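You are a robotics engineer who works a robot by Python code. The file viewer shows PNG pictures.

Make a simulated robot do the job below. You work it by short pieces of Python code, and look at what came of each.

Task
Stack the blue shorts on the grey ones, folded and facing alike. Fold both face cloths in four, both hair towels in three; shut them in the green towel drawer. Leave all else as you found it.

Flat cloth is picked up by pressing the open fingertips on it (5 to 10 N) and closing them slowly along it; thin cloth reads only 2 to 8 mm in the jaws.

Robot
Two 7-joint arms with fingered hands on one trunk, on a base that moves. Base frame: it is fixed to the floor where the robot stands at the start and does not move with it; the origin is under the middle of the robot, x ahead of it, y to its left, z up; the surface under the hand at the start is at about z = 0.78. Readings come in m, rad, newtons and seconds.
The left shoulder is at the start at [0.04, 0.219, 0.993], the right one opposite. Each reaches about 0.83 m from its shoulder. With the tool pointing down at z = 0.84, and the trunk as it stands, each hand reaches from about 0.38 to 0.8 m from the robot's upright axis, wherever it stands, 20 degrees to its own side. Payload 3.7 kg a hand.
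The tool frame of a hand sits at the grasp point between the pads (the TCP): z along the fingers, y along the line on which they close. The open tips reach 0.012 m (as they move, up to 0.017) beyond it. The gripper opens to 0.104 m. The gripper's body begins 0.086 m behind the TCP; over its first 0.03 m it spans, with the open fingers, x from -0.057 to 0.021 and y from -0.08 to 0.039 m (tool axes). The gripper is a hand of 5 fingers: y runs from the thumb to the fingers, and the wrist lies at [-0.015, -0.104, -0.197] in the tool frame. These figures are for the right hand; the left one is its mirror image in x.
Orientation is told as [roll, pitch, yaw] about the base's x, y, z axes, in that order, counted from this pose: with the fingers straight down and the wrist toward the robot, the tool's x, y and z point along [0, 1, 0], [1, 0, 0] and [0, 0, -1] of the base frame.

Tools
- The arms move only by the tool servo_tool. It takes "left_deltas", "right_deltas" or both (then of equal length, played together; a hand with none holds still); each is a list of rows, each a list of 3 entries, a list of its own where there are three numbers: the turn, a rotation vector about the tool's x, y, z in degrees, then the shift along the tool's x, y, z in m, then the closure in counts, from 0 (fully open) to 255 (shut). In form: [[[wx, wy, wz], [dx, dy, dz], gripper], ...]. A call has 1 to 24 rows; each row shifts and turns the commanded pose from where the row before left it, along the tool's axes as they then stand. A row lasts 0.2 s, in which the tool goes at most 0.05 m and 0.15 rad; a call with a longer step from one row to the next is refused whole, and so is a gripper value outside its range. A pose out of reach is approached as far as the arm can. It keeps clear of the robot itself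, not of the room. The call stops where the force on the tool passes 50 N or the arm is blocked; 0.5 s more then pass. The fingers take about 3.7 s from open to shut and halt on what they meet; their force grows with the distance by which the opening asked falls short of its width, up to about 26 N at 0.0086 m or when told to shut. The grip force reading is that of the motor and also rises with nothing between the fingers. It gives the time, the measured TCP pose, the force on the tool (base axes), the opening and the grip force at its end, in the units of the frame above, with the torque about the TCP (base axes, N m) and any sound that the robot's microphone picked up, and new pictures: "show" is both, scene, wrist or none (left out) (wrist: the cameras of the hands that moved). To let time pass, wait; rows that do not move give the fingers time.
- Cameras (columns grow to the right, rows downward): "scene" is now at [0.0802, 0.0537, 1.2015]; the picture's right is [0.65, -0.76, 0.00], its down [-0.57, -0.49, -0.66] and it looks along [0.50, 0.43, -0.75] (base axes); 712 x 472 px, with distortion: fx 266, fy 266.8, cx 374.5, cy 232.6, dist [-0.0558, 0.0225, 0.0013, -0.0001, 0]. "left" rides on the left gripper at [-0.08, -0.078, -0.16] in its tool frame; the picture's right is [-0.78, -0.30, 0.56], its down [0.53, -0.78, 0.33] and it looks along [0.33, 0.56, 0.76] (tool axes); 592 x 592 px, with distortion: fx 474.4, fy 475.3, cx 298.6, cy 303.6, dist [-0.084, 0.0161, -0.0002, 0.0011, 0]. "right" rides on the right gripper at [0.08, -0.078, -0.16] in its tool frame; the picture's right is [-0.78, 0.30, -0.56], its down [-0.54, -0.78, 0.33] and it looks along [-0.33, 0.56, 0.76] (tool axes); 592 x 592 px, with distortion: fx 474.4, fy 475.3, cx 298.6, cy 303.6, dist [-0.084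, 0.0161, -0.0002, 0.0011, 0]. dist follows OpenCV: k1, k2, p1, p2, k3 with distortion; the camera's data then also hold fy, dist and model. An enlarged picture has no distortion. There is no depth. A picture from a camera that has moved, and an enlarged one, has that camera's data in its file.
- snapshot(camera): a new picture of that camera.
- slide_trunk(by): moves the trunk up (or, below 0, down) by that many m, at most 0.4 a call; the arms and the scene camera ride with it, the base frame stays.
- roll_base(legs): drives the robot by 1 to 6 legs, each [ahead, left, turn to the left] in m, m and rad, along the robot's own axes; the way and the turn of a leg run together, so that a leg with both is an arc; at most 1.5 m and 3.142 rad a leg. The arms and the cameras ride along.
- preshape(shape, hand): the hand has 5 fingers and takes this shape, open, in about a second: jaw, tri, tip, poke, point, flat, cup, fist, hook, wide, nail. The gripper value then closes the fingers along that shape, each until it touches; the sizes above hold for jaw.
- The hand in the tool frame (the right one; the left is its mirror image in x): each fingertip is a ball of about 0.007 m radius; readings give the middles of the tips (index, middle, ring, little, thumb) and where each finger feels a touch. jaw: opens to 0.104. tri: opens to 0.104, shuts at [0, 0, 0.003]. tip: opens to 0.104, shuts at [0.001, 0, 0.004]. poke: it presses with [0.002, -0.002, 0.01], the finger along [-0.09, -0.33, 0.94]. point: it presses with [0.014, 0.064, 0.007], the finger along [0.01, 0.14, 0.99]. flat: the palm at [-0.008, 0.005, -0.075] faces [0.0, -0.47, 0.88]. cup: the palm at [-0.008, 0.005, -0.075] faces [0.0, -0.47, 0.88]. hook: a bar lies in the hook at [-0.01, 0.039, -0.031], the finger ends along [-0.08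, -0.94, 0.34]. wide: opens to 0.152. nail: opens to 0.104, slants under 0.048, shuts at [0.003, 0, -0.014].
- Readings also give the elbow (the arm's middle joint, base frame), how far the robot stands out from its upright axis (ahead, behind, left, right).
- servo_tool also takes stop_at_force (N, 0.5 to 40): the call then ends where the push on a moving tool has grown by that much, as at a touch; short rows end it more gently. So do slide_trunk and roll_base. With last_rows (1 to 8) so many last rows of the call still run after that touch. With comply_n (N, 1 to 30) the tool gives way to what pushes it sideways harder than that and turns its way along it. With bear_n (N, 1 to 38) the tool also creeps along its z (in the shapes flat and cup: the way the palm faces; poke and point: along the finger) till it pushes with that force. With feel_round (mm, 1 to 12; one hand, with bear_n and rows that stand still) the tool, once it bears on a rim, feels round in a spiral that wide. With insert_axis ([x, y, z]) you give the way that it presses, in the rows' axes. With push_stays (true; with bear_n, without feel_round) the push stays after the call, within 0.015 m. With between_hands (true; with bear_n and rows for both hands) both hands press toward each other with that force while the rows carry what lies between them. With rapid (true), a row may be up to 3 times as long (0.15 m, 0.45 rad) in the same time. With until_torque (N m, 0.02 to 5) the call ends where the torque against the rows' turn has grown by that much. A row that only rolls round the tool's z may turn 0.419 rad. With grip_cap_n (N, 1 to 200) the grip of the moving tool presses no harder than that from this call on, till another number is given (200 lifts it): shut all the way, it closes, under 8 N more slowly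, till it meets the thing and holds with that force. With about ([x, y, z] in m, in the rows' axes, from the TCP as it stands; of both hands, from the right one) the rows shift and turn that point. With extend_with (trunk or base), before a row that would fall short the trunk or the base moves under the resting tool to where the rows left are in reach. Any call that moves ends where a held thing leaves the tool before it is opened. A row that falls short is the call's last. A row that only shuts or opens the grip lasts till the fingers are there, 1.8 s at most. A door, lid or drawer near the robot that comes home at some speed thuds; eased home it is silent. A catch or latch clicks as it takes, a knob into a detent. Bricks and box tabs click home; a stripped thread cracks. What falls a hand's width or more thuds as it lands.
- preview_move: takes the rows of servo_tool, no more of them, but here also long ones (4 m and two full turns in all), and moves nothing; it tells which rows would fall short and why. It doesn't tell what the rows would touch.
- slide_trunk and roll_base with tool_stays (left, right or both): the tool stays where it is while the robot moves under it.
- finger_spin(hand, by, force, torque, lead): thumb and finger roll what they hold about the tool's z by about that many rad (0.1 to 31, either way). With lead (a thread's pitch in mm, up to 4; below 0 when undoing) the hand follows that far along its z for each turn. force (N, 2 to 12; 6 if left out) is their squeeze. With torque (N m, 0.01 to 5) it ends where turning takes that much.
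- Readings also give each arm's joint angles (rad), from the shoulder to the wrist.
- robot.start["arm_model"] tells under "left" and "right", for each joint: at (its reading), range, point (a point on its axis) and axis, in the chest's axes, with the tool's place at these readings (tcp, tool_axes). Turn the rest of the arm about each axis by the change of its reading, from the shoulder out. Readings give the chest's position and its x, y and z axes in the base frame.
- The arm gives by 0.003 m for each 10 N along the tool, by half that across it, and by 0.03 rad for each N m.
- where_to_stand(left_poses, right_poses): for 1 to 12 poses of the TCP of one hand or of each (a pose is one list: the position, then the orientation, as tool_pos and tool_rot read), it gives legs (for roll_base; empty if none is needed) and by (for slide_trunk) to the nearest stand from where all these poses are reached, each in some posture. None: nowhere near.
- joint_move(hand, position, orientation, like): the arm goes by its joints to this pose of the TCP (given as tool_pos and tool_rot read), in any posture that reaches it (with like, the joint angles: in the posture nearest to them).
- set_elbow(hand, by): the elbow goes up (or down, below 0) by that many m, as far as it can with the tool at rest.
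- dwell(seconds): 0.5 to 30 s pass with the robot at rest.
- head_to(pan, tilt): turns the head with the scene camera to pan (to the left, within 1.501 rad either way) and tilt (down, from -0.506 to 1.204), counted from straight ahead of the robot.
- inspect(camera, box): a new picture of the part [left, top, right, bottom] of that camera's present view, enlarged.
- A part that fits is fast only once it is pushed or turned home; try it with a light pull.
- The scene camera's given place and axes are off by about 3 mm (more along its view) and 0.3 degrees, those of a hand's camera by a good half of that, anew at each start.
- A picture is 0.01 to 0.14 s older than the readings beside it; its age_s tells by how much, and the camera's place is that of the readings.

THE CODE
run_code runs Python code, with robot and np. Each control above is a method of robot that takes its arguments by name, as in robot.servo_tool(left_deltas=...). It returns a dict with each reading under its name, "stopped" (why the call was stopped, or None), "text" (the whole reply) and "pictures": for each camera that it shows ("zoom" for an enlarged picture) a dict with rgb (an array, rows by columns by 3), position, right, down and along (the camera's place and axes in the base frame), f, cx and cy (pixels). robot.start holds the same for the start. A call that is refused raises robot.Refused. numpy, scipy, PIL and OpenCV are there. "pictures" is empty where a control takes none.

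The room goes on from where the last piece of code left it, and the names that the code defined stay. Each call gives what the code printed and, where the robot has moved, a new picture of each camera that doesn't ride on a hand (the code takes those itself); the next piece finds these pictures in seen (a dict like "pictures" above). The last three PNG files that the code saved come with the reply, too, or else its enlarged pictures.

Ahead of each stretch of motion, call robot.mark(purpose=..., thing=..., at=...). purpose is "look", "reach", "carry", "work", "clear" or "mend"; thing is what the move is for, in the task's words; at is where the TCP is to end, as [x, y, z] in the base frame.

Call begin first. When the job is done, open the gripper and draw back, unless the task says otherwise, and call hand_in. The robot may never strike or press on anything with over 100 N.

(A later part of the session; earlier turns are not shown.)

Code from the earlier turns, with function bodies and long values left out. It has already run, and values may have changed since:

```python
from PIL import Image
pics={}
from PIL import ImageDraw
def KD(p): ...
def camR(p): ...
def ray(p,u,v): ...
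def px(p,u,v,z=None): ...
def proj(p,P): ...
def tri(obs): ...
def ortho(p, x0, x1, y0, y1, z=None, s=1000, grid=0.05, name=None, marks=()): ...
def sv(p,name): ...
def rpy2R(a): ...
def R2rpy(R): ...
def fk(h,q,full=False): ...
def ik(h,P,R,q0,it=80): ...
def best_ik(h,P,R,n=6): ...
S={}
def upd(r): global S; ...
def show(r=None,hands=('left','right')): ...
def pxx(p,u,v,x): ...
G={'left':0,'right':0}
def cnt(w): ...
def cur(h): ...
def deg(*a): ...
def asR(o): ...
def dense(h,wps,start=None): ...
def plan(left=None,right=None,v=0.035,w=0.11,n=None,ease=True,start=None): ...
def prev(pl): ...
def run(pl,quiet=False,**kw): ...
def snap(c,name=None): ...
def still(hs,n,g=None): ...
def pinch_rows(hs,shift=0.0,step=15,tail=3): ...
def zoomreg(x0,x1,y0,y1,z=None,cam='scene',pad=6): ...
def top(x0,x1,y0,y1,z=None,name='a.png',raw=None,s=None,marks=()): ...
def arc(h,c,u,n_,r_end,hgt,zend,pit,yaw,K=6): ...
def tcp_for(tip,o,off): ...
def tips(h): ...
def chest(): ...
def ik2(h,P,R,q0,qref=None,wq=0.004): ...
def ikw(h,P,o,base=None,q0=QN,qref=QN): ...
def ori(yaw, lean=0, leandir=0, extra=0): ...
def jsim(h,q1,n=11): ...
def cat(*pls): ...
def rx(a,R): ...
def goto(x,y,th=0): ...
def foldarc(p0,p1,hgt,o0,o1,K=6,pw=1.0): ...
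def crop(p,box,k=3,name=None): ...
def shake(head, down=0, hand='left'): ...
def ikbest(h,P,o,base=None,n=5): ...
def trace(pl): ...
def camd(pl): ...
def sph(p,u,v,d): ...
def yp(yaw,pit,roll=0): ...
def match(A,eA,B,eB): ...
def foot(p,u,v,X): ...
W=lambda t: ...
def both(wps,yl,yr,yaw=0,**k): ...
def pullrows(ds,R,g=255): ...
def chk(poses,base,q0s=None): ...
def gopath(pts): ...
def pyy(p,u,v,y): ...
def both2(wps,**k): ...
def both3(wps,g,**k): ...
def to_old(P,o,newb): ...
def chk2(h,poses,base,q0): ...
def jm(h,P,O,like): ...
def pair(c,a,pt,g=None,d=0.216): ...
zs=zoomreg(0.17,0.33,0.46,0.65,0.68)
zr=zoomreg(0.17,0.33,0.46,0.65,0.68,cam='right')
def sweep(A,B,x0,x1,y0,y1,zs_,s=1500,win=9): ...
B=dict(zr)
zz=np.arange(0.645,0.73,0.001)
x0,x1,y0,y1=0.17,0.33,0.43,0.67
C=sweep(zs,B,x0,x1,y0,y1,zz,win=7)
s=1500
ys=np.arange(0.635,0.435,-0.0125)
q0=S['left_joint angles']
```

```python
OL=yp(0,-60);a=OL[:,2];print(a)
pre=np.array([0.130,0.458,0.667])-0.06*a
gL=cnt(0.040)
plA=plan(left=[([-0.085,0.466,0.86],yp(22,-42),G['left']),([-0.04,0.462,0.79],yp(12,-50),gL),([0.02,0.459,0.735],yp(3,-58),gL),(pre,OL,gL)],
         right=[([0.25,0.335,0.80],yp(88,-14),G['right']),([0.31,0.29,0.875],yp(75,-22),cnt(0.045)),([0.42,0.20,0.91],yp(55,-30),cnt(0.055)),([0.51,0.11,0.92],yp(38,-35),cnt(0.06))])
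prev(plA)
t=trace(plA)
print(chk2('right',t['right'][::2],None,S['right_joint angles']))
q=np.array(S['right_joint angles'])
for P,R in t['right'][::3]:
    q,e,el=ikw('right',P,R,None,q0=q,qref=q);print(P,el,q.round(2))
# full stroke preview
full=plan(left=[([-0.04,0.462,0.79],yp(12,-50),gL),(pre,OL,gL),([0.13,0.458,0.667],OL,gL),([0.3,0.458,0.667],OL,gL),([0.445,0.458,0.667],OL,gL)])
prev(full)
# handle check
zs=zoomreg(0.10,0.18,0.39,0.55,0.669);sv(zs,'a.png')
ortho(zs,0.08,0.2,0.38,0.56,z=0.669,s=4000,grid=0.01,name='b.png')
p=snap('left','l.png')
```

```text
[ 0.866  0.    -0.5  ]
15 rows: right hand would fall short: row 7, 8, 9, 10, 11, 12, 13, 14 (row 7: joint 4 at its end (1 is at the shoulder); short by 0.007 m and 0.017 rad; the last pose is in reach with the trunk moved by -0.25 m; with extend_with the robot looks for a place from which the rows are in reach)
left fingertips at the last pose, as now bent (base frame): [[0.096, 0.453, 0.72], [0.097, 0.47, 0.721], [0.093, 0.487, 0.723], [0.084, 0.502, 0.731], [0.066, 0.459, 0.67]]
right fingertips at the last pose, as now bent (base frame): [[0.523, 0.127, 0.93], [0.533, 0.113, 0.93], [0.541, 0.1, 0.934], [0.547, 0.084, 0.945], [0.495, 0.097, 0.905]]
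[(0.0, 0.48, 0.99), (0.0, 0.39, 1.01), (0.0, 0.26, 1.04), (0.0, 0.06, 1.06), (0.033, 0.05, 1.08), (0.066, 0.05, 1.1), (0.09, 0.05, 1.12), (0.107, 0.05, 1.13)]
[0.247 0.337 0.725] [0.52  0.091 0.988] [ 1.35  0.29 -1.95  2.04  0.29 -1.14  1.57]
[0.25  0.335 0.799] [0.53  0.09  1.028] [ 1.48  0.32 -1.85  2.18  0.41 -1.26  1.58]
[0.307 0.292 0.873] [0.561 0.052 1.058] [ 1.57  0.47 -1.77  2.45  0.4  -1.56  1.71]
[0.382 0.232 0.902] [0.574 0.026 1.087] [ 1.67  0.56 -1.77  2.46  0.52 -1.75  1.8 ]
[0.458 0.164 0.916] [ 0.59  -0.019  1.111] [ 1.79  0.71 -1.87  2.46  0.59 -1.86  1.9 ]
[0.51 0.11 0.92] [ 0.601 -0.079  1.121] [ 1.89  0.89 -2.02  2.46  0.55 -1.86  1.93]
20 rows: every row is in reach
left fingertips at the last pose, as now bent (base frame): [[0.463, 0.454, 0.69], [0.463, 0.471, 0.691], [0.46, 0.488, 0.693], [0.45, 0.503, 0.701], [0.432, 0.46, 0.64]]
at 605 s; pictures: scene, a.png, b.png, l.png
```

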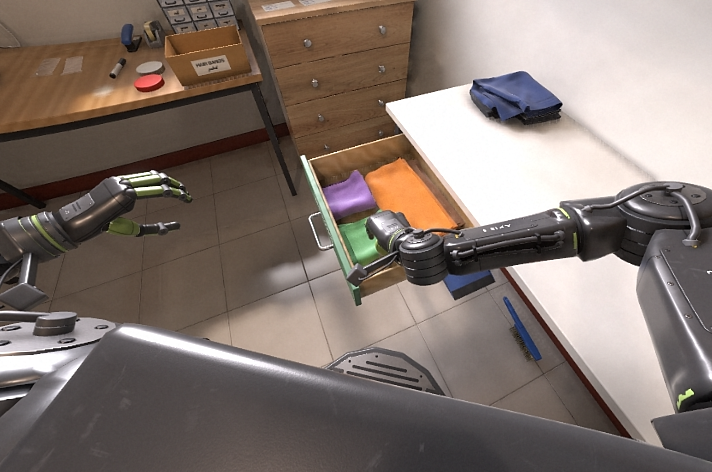

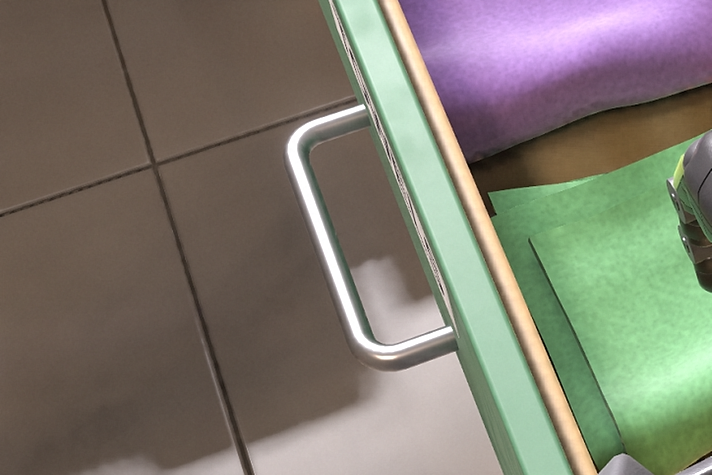

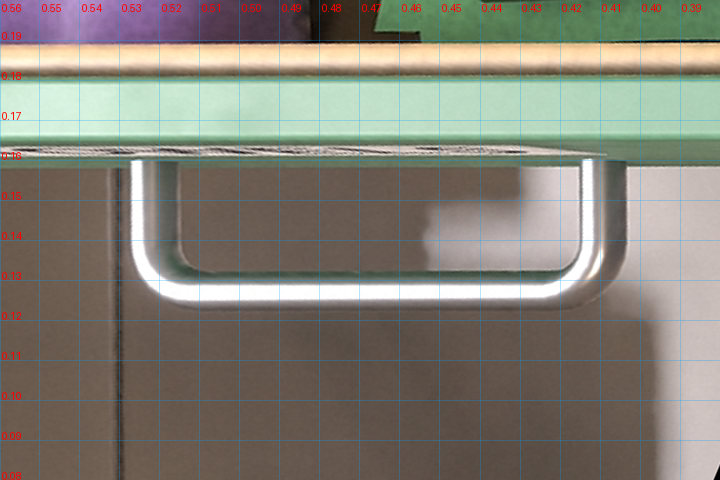

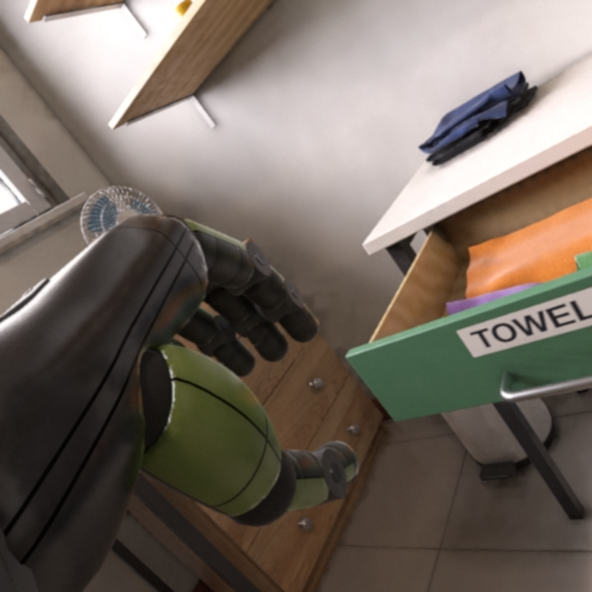

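```python
plA=plan(left=[([-0.085,0.466,0.86],yp(22,-42),G['left']),([-0.04,0.462,0.79],yp(12,-50),gL),([0.02,0.459,0.735],yp(3,-58),gL),(pre,OL,gL)],
         right=[([0.255,0.34,0.80],yp(88,-16),G['right']),([0.35,0.33,0.86],yp(78,-26),cnt(0.045)),([0.48,0.29,0.885],yp(62,-35),cnt(0.055)),([0.62,0.20,0.89],yp(45,-38),cnt(0.06))])
ok=prev(plA)
t=trace(plA)
q=np.array(S['right_joint angles'])
for P,R in t['right'][::3]:
    q,e,el=ikw('right',P,R,None,q0=q,qref=q);print(P,el,q.round(2),round(e,3))
if ok:
    robot.mark(purpose='reach',thing='green towel drawer handle',at=[0.130,0.458,0.667])
    r=run(plA)
    p=snap('left','l.png')
    pics['fin']=top(0.1,0.55,0.22,0.7,z=0.675,name='a.png',raw='b.png')
```

```text
16 rows: every row is in reach
left fingertips at the last pose, as now bent (base frame): [[0.096, 0.453, 0.72], [0.096, 0.47, 0.721], [0.093, 0.487, 0.723], [0.084, 0.502, 0.731], [0.066, 0.459, 0.67]]
right fingertips at the last pose, as now bent (base frame): [[0.63, 0.218, 0.901], [0.642, 0.205, 0.9], [0.652, 0.193, 0.904], [0.659, 0.177, 0.915], [0.607, 0.186, 0.873]]
[0.247 0.337 0.725] [0.52  0.091 0.988] [ 1.35  0.29 -1.95  2.04  0.29 -1.14  1.57] 0.0
[0.255 0.34  0.8  ] [0.533 0.086 1.025] [ 1.47  0.33 -1.86  2.18  0.35 -1.25  1.59] 0.0
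[0.34  0.331 0.857] [0.577 0.022 1.047] [ 1.53  0.58 -1.82  2.32  0.25 -1.3   1.63] 0.0
[0.437 0.307 0.88 ] [ 0.603 -0.054  1.05 ] [ 1.54  0.83 -1.84  2.38  0.11 -1.32  1.67] 0.0
[0.53  0.265 0.888] [ 0.608 -0.134  1.05 ] [ 1.53  1.08 -1.86  2.39  0.   -1.28  1.7 ] 0.0
[0.611 0.208 0.89 ] [ 0.595 -0.21   1.052] [ 1.53  1.33 -1.87  2.38 -0.05 -1.2   1.71] 0.0
t 609.8 stopped None base [0.0908, -0.0237, 0.976] chest [0.0884, -0.0253, 1.0608]
  left [0.0779, 0.4583, 0.6975] [0.009, -1.049, -0.007] F [0.3, -0.3, 0.1] w 0.0408 gf 0.1 q [0.538, 1.187, -1.491, 1.365, 0.572, 1.199, 0.405] el [-0.2661, 0.352, 0.944]
  right [0.6203, 0.1983, 0.8897] [0.0, -0.66, 0.782] F [0.2, 0.9, -0.7] w 0.057 gf 0.1 q [1.548, 1.365, -1.89, 2.382, -0.056, -1.192, 1.717] el [0.592, -0.2208, 1.0531]
  * left joints allow a turn about the tool's z of [3.84, -2.094]
  * right joints allow a turn about the tool's z of [1.396, -0.698]
at 610 s; pictures: scene, l.png, a.png, b.png
```

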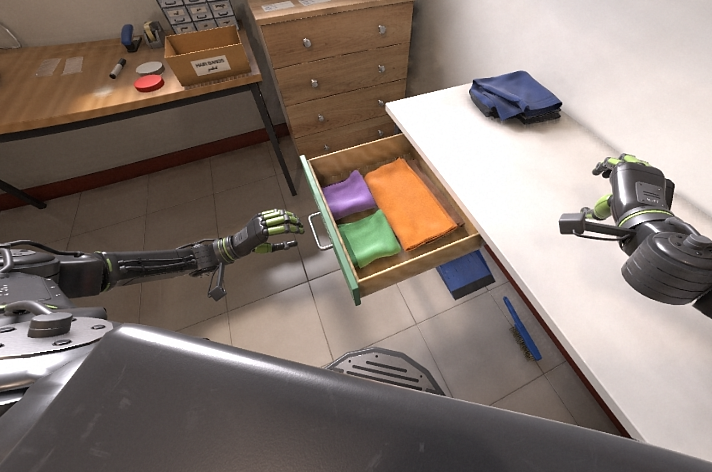

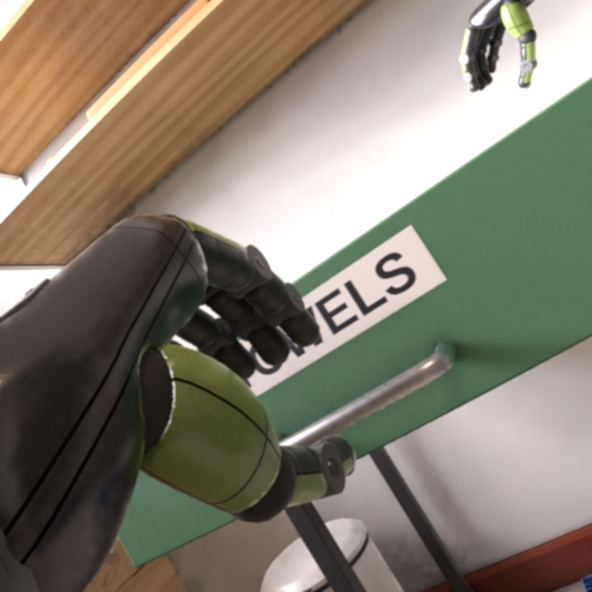

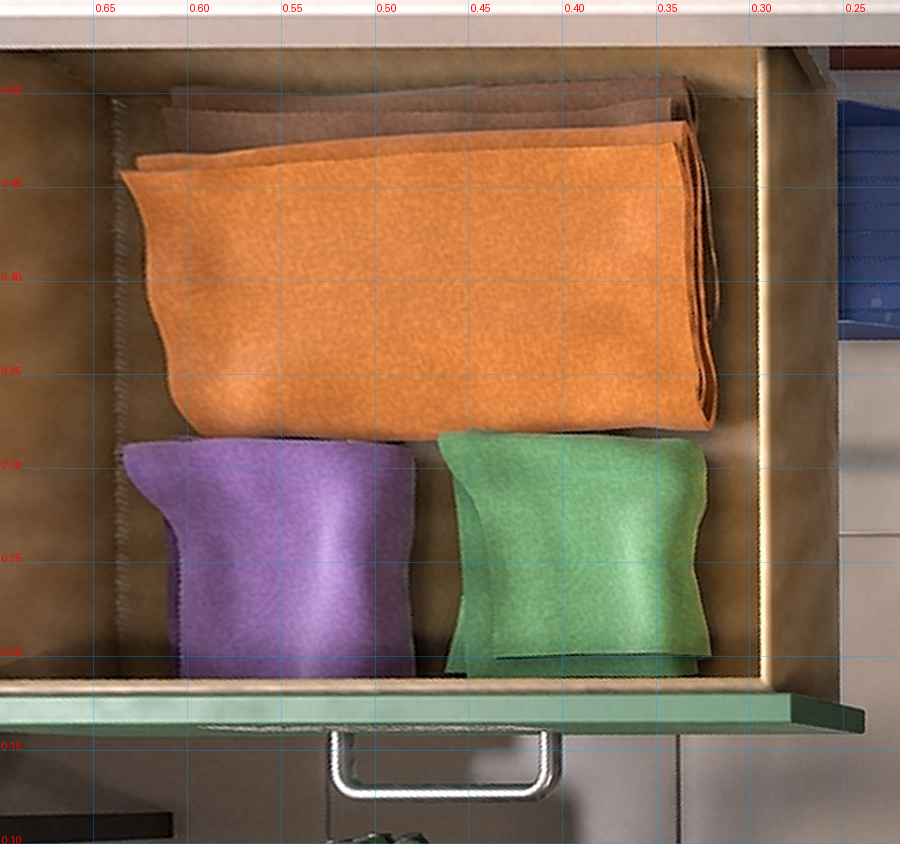

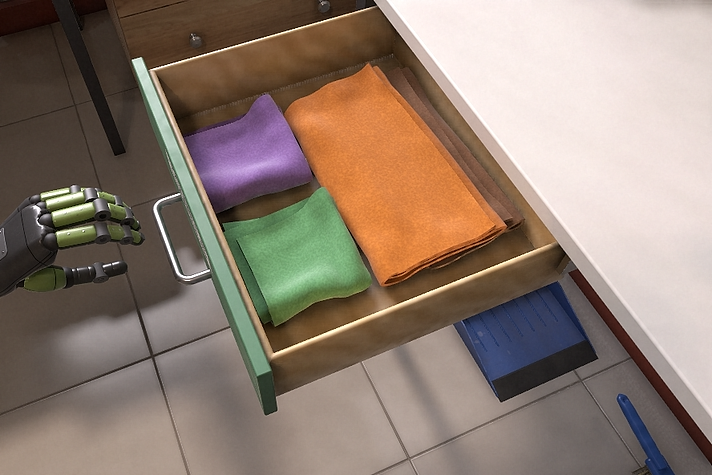

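```python
p=snap('left')
uv=proj(p,[[0.127,y,0.669] for y in (0.42,0.44,0.458,0.48)]+[[0.158,0.415,0.669]])
print(uv)
I=Image.fromarray(p['rgb']);D=ImageDraw.Draw(I)
for u,v in uv:D.ellipse([u-2,v-2,u+2,v+2],outline=(255,0,0))
I.crop((220,270,520,520)).resize((900,750),Image.BICUBIC).save('l.png')
```

```text
[[435.075 375.133]
 [399.485 395.398]
 [369.015 412.604]
 [333.745 432.356]
 [446.834 356.395]]
at 610 s; pictures: l.png
```

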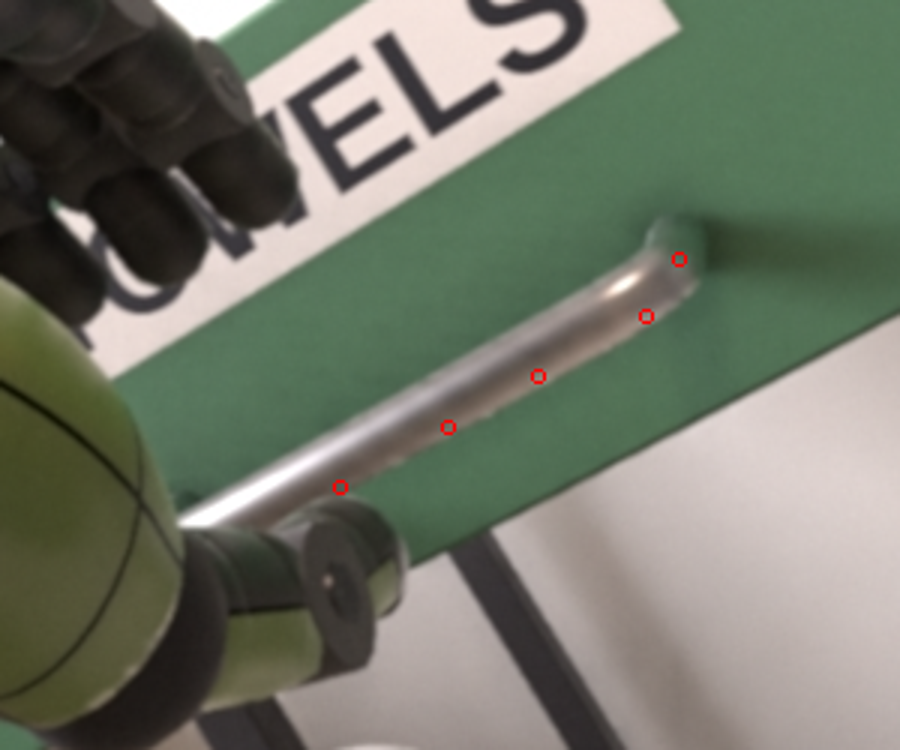

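```python
robot.mark(purpose='reach',thing='green towel drawer handle',at=[0.129,0.458,0.670])
T=np.array([0.129,0.458,0.670])
pl=plan(left=[(T-0.02*a,OL,cnt(0.035)),(T,OL,cnt(0.030))],v=0.015)
r=run(pl,stop_at_force=6)
if not r['stopped']:
    r=run({'left_deltas':[[[0,0,0],[0,0,0],255]]},grip_cap_n=18)
p=snap('left','l.png')
```

```text
t 612.7 stopped None base [0.0908, -0.0237, 0.976] chest [0.0887, -0.0253, 1.0609]
  left [0.1289, 0.4582, 0.6696] [-0.009, -1.045, 0.009] F [0.2, -0.3, 0.1] w 0.0305 gf 0.1 q [0.552, 1.037, -1.477, 1.278, 0.565, 1.129, 0.398] el [-0.2327, 0.3581, 0.91]
  * left joints allow a turn about the tool's z of [3.84, -1.92]
t 614.4 stopped None base [0.0908, -0.0237, 0.976] chest [0.0889, -0.0253, 1.0608]
  left [0.1294, 0.458, 0.6695] [-0.007, -1.045, 0.007] F [2.0, -0.1, 0.3] w 0.0 gf 12.4 q [0.552, 1.037, -1.477, 1.278, 0.565, 1.127, 0.398] el [-0.2327, 0.3581, 0.91]
  * left_mean force [0.8, -0.24, 0.73]
  * left_touch [[-0.0071, 0.0045, -0.0054], None, [0.0275, 0.0041, -0.0046], [0.0433, 0.0052, -0.011], [-0.0001, -0.0034, -0.0057]]
  * right_mean force [0.3, 0.77, -0.74]
  * left joints allow a turn about the tool's z of [3.84, -1.92]
at 614 s; pictures: scene, l.png
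```

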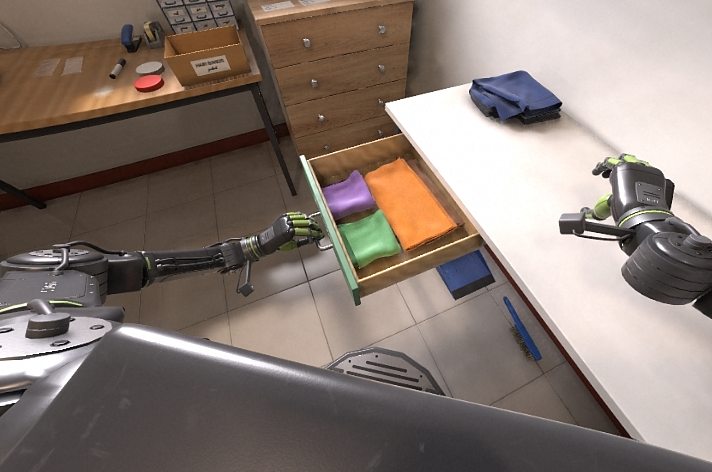

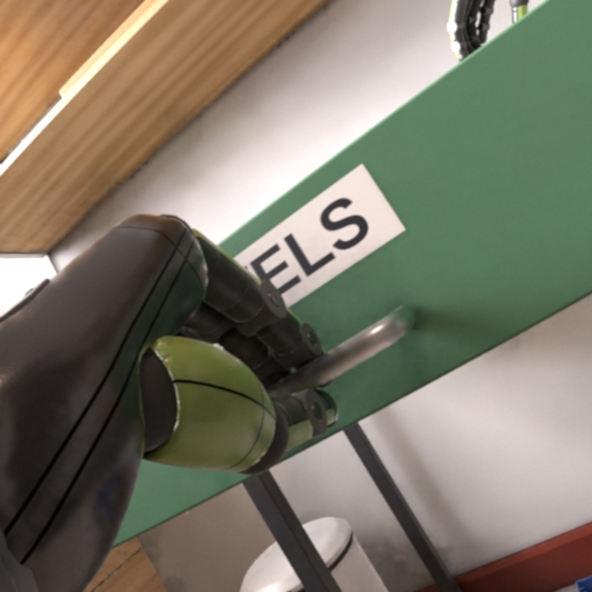

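```python
robot.mark(purpose='work',thing='green towel drawer',at=[0.44,0.458,0.669])
R=cur('left')[1]
ds=[0.005,0.010,0.016]+[0.021]*11+[0.014,0.009,0.005]
print(sum(ds))
r=run(pullrows(ds,R),comply_n=8)
p=snap('left','l.png')
```

```text
0.29000000000000004
t 618.2 stopped None base [0.0908, -0.0237, 0.976] chest [0.0899, -0.0245, 1.0607]
  left [0.4166, 0.4592, 0.6651] [-0.01, -1.045, 0.012] F [-5.4, 0.9, -0.7] w 0.0 gf 18.2 q [0.787, 0.333, -1.428, 0.787, 0.506, 0.819, 0.482] el [-0.016, 0.3598, 0.8469]
  * left_touch [None, None, None, None, [0.0002, -0.0074, -0.02]]
  * left joints allow a turn about the tool's z of [0.873, -0.873]
at 618 s; pictures: scene, l.png
```

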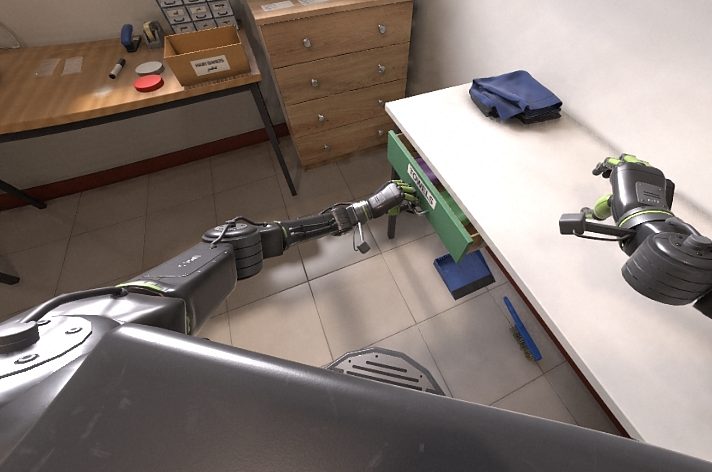

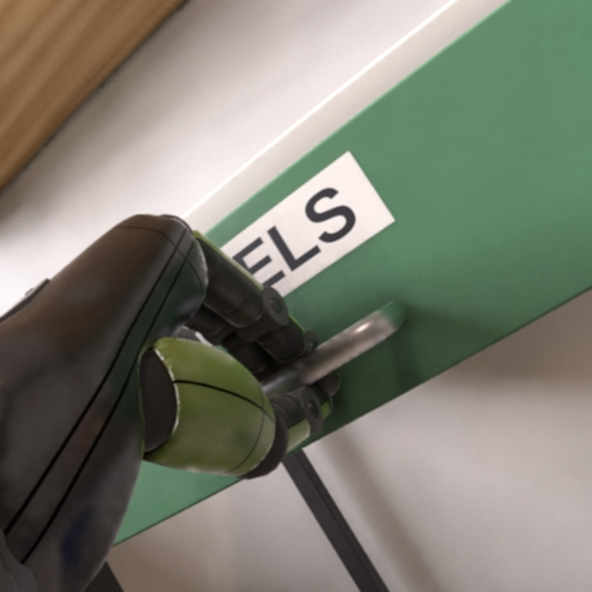

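```python
robot.mark(purpose='work',thing='green towel drawer',at=[0.452,0.459,0.665])
R=cur('left')[1]
r=run(pullrows([0.005]*5+[0.003]*9,R),stop_at_force=7)
p=snap('left','l.png')
print(r['text'][:300]);print(tips('left'))
```

```text
t 620.8 stopped stopped in row 10 (left hand): the force on the tool changed by as much as was asked; the commanded pose now lies on the row's line, as far along as the tool got base [0.0909, -0.0237, 0.976] chest [0.0901, -0.0251, 1.0607]
  left [0.449, 0.4595, 0.664] [-0.012, -1.049, 0.014] F [-4.5, -0.2, 0.0] w 0.0 gf 18.2 q [0.82, 0.194, -1.436, 0.583, 0.483, 0.871, 0.532] el [0.0272, 0.3459, 0.849]
  * left_touch [None, None, None, None, [0.0012, -0.0069, -0.0198]]
  * left joints allow a turn about the tool's z of [0.175, -1.047]
  * heard thud
  * stopped in row 10 (left hand) the force on the tool changed by as much as was asked; the commanded pose now lies on the row's line, as far along as the tool got
clock: 620.8
left_tool_pos: [0.449, 0.4595, 0.664]
left_tool_rot: [-0.012, -1.049, 0.014]
left_wrist_force: [-4.5, -0.2, 0.0]
left_torque: [0.0, -0.07, 0.05]
left_grip_width: 0.0
left_grasp_force: 18.2
left_shape: jaw
left_fingertips: [[-0.007, 0.0019, 0.003], [0.0098, -0.0004, 0.0028], [0.0275, -0.
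[[0.453 0.453 0.664]
 [0.451 0.469 0.662]
 [0.446 0.487 0.663]
 [0.443 0.503 0.679]
 [0.448 0.461 0.66 ]]
at 621 s; pictures: scene, l.png
```

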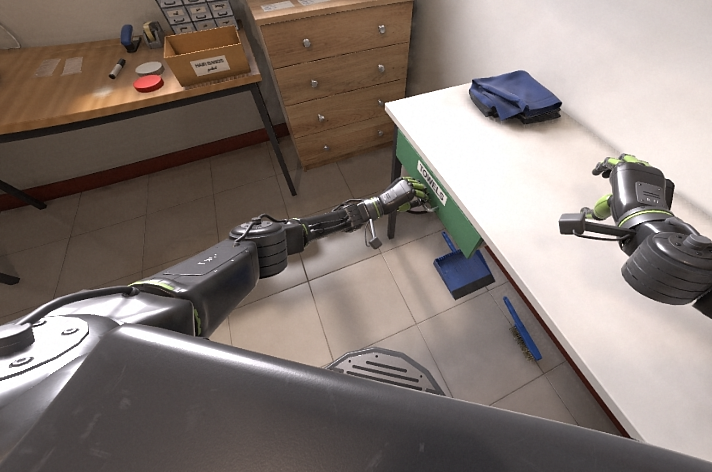

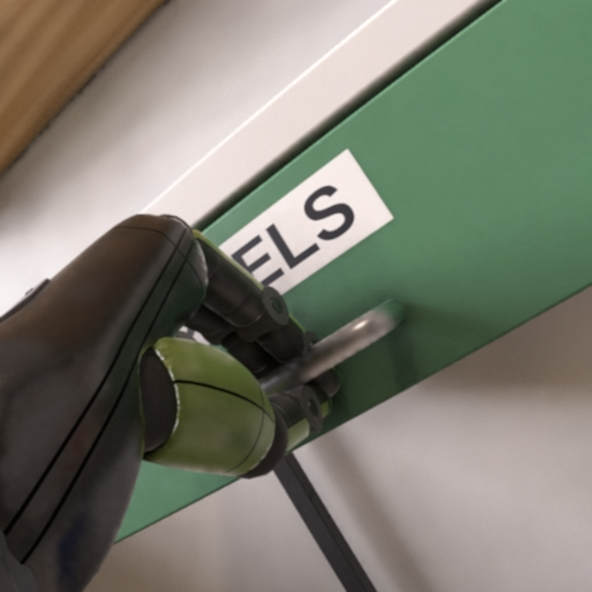

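```python
robot.mark(purpose='clear',thing='green towel drawer handle',at=[0.25,0.45,0.80])
rows=[[[0,0,0],[0,0,0],cnt(0.016)],[[0,0,0],[0,0,-0.003],cnt(0.028)],[[0,0,0],[0,0,-0.004],cnt(0.028)],[[0,0,0],[0,0,-0.005],cnt(0.028)],[[0,0,0],[0,0,-0.008],cnt(0.028)]]
P,R=cur('left');P1=P+R@np.array([0,0,-0.020])
import copy
Sb=copy.deepcopy({k:S[k] for k in('left_tool_pos',)});Gb=G['left']
S['left_tool_pos']=P1.tolist();G['left']=cnt(0.028)
pl=plan(left=[(P1-0.03*R[:,2],R,cnt(0.034)),([0.33,0.455,0.735],yp(8,-56),cnt(0.055)),([0.24,0.45,0.80],yp(20,-48),cnt(0.075))],v=0.03)
S.update(Sb);G['left']=Gb
pl=cat({'left_deltas':rows},pl)
print(np.round([np.linalg.norm(r_[1]) for r_ in pl['left_deltas']],3))
if prev(pl):
    r=run(pl)
    p=snap('left','l.png')
    pics['closed']=top(0.38,0.56,0.2,0.75,z=0.669,name='a.png',raw='b.png')
```

```text
[0.    0.003 0.004 0.005 0.008 0.01  0.023 0.027 0.027 0.027 0.027 0.027
 0.027 0.023 0.01 ]
15 rows: every row is in reach
left fingertips at the last pose, as now bent (base frame): [[0.246, 0.444, 0.802], [0.239, 0.46, 0.8], [0.228, 0.474, 0.801], [0.224, 0.489, 0.818], [0.238, 0.45, 0.799]]
t 625.9 stopped None base [0.0908, -0.0237, 0.976] chest [0.0888, -0.0257, 1.0607]
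  left [0.2402, 0.4486, 0.8027] [-0.002, -0.837, 0.351] F [0.2, -0.1, -0.1] w 0.075 gf 0.1 q [0.031, 0.805, -0.396, 2.08, 0.707, -0.208, 0.044] el [-0.2399, 0.2781, 0.837]
  * left joints allow a turn about the tool's z of [0.175, -0.873]
at 626 s; pictures: scene, l.png, a.png, b.png
```

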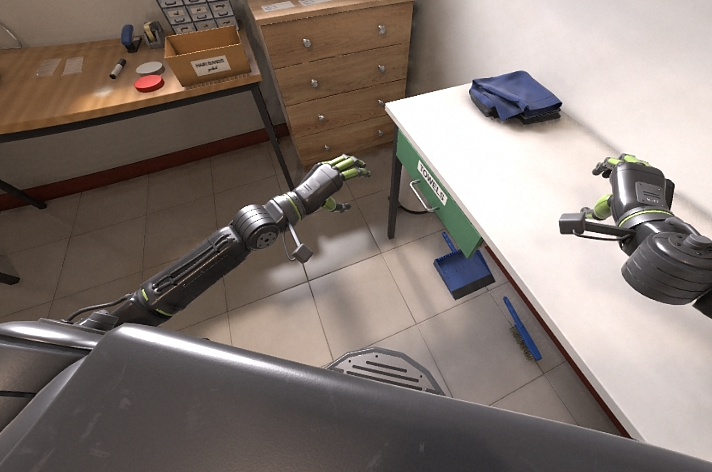

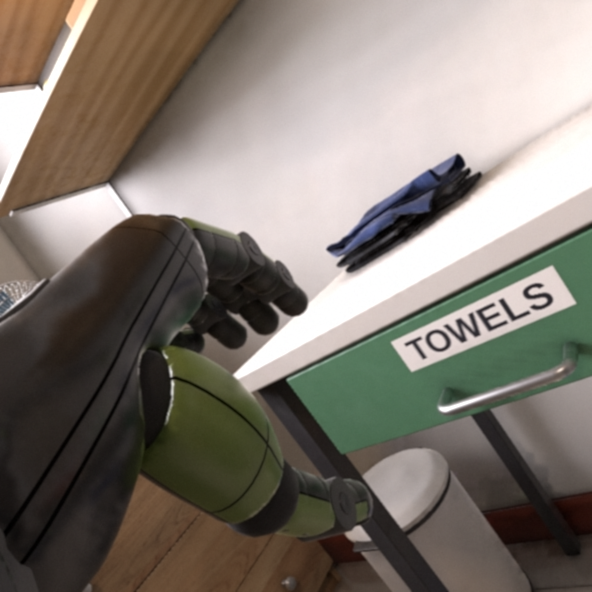

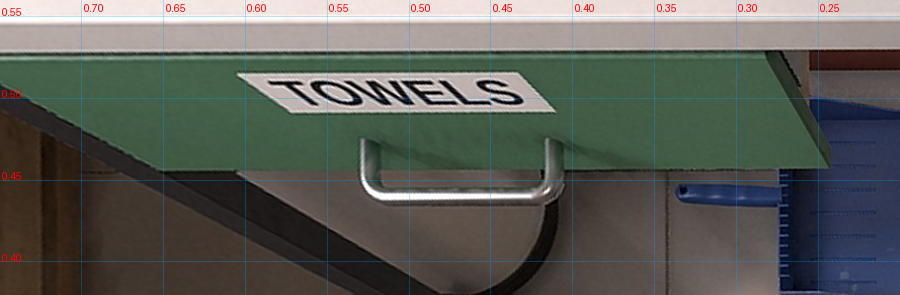

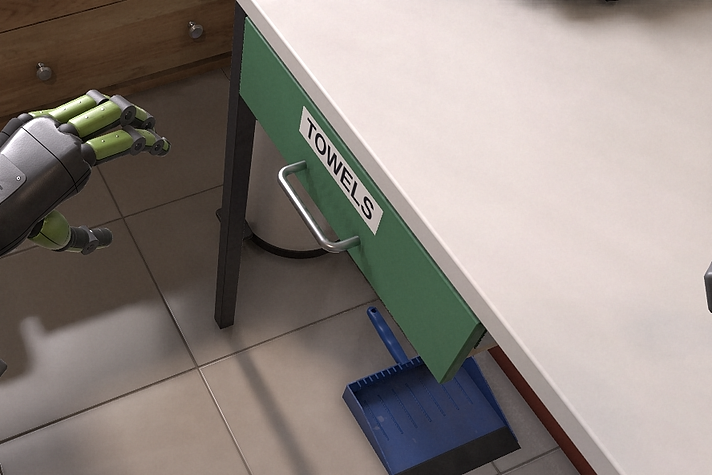

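```python
p=top(0.64,0.98,0.44,0.78,z=0.82,name='a.png',raw='b.png')
z=robot.inspect(camera='left',box=[300,130,510,300])['pictures']['zoom'];sv(z,'l.png')
```

```text
at 626 s; pictures: a.png, b.png, l.png
```

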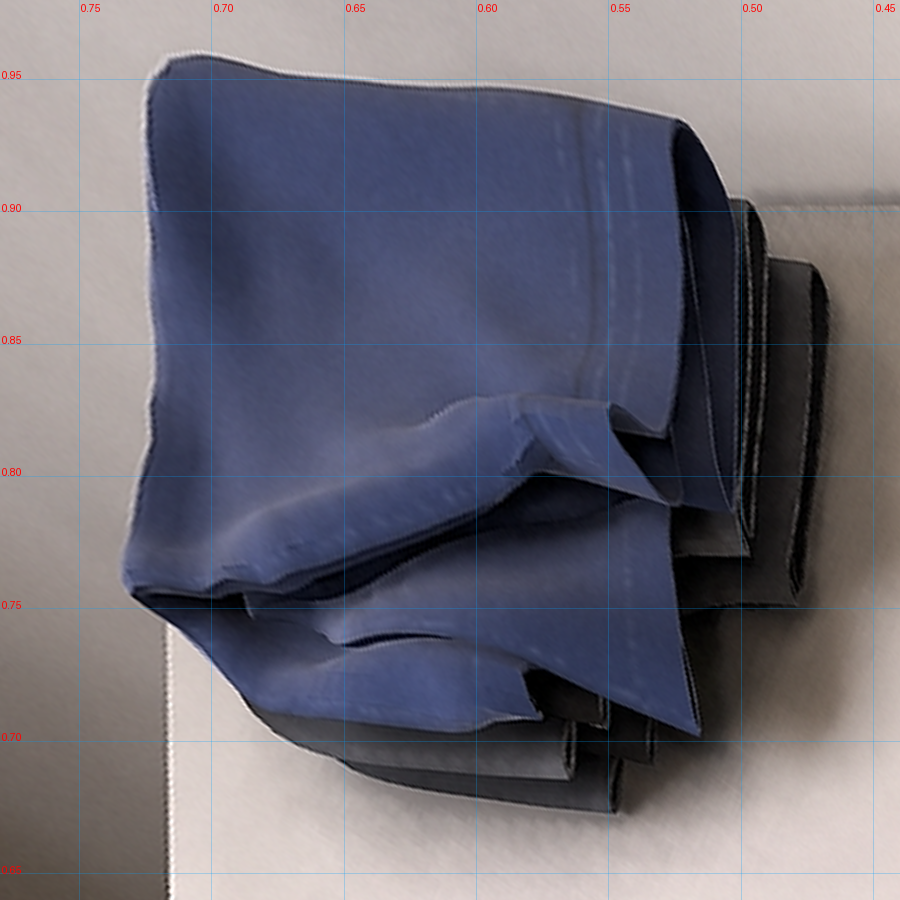

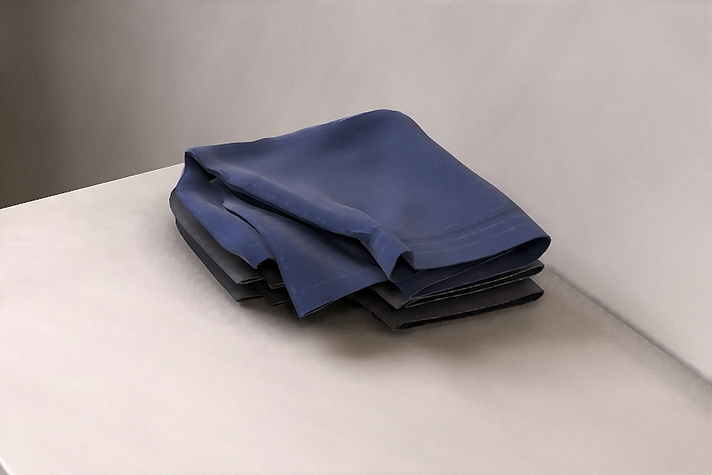

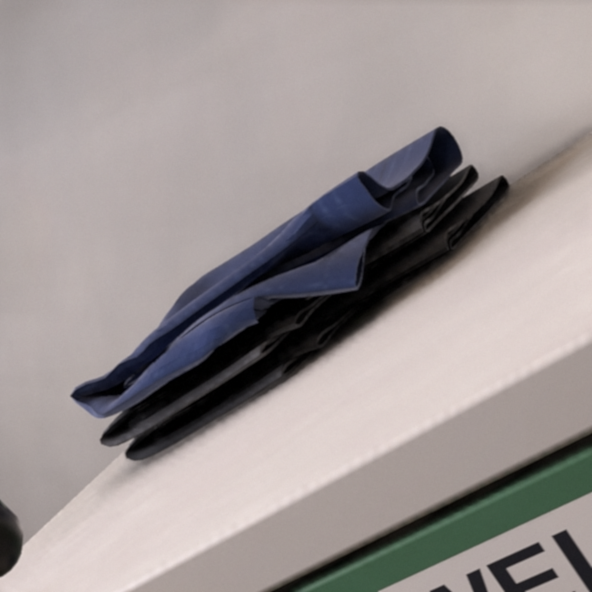

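Request:
hand_in()

```text
Handed in.
```

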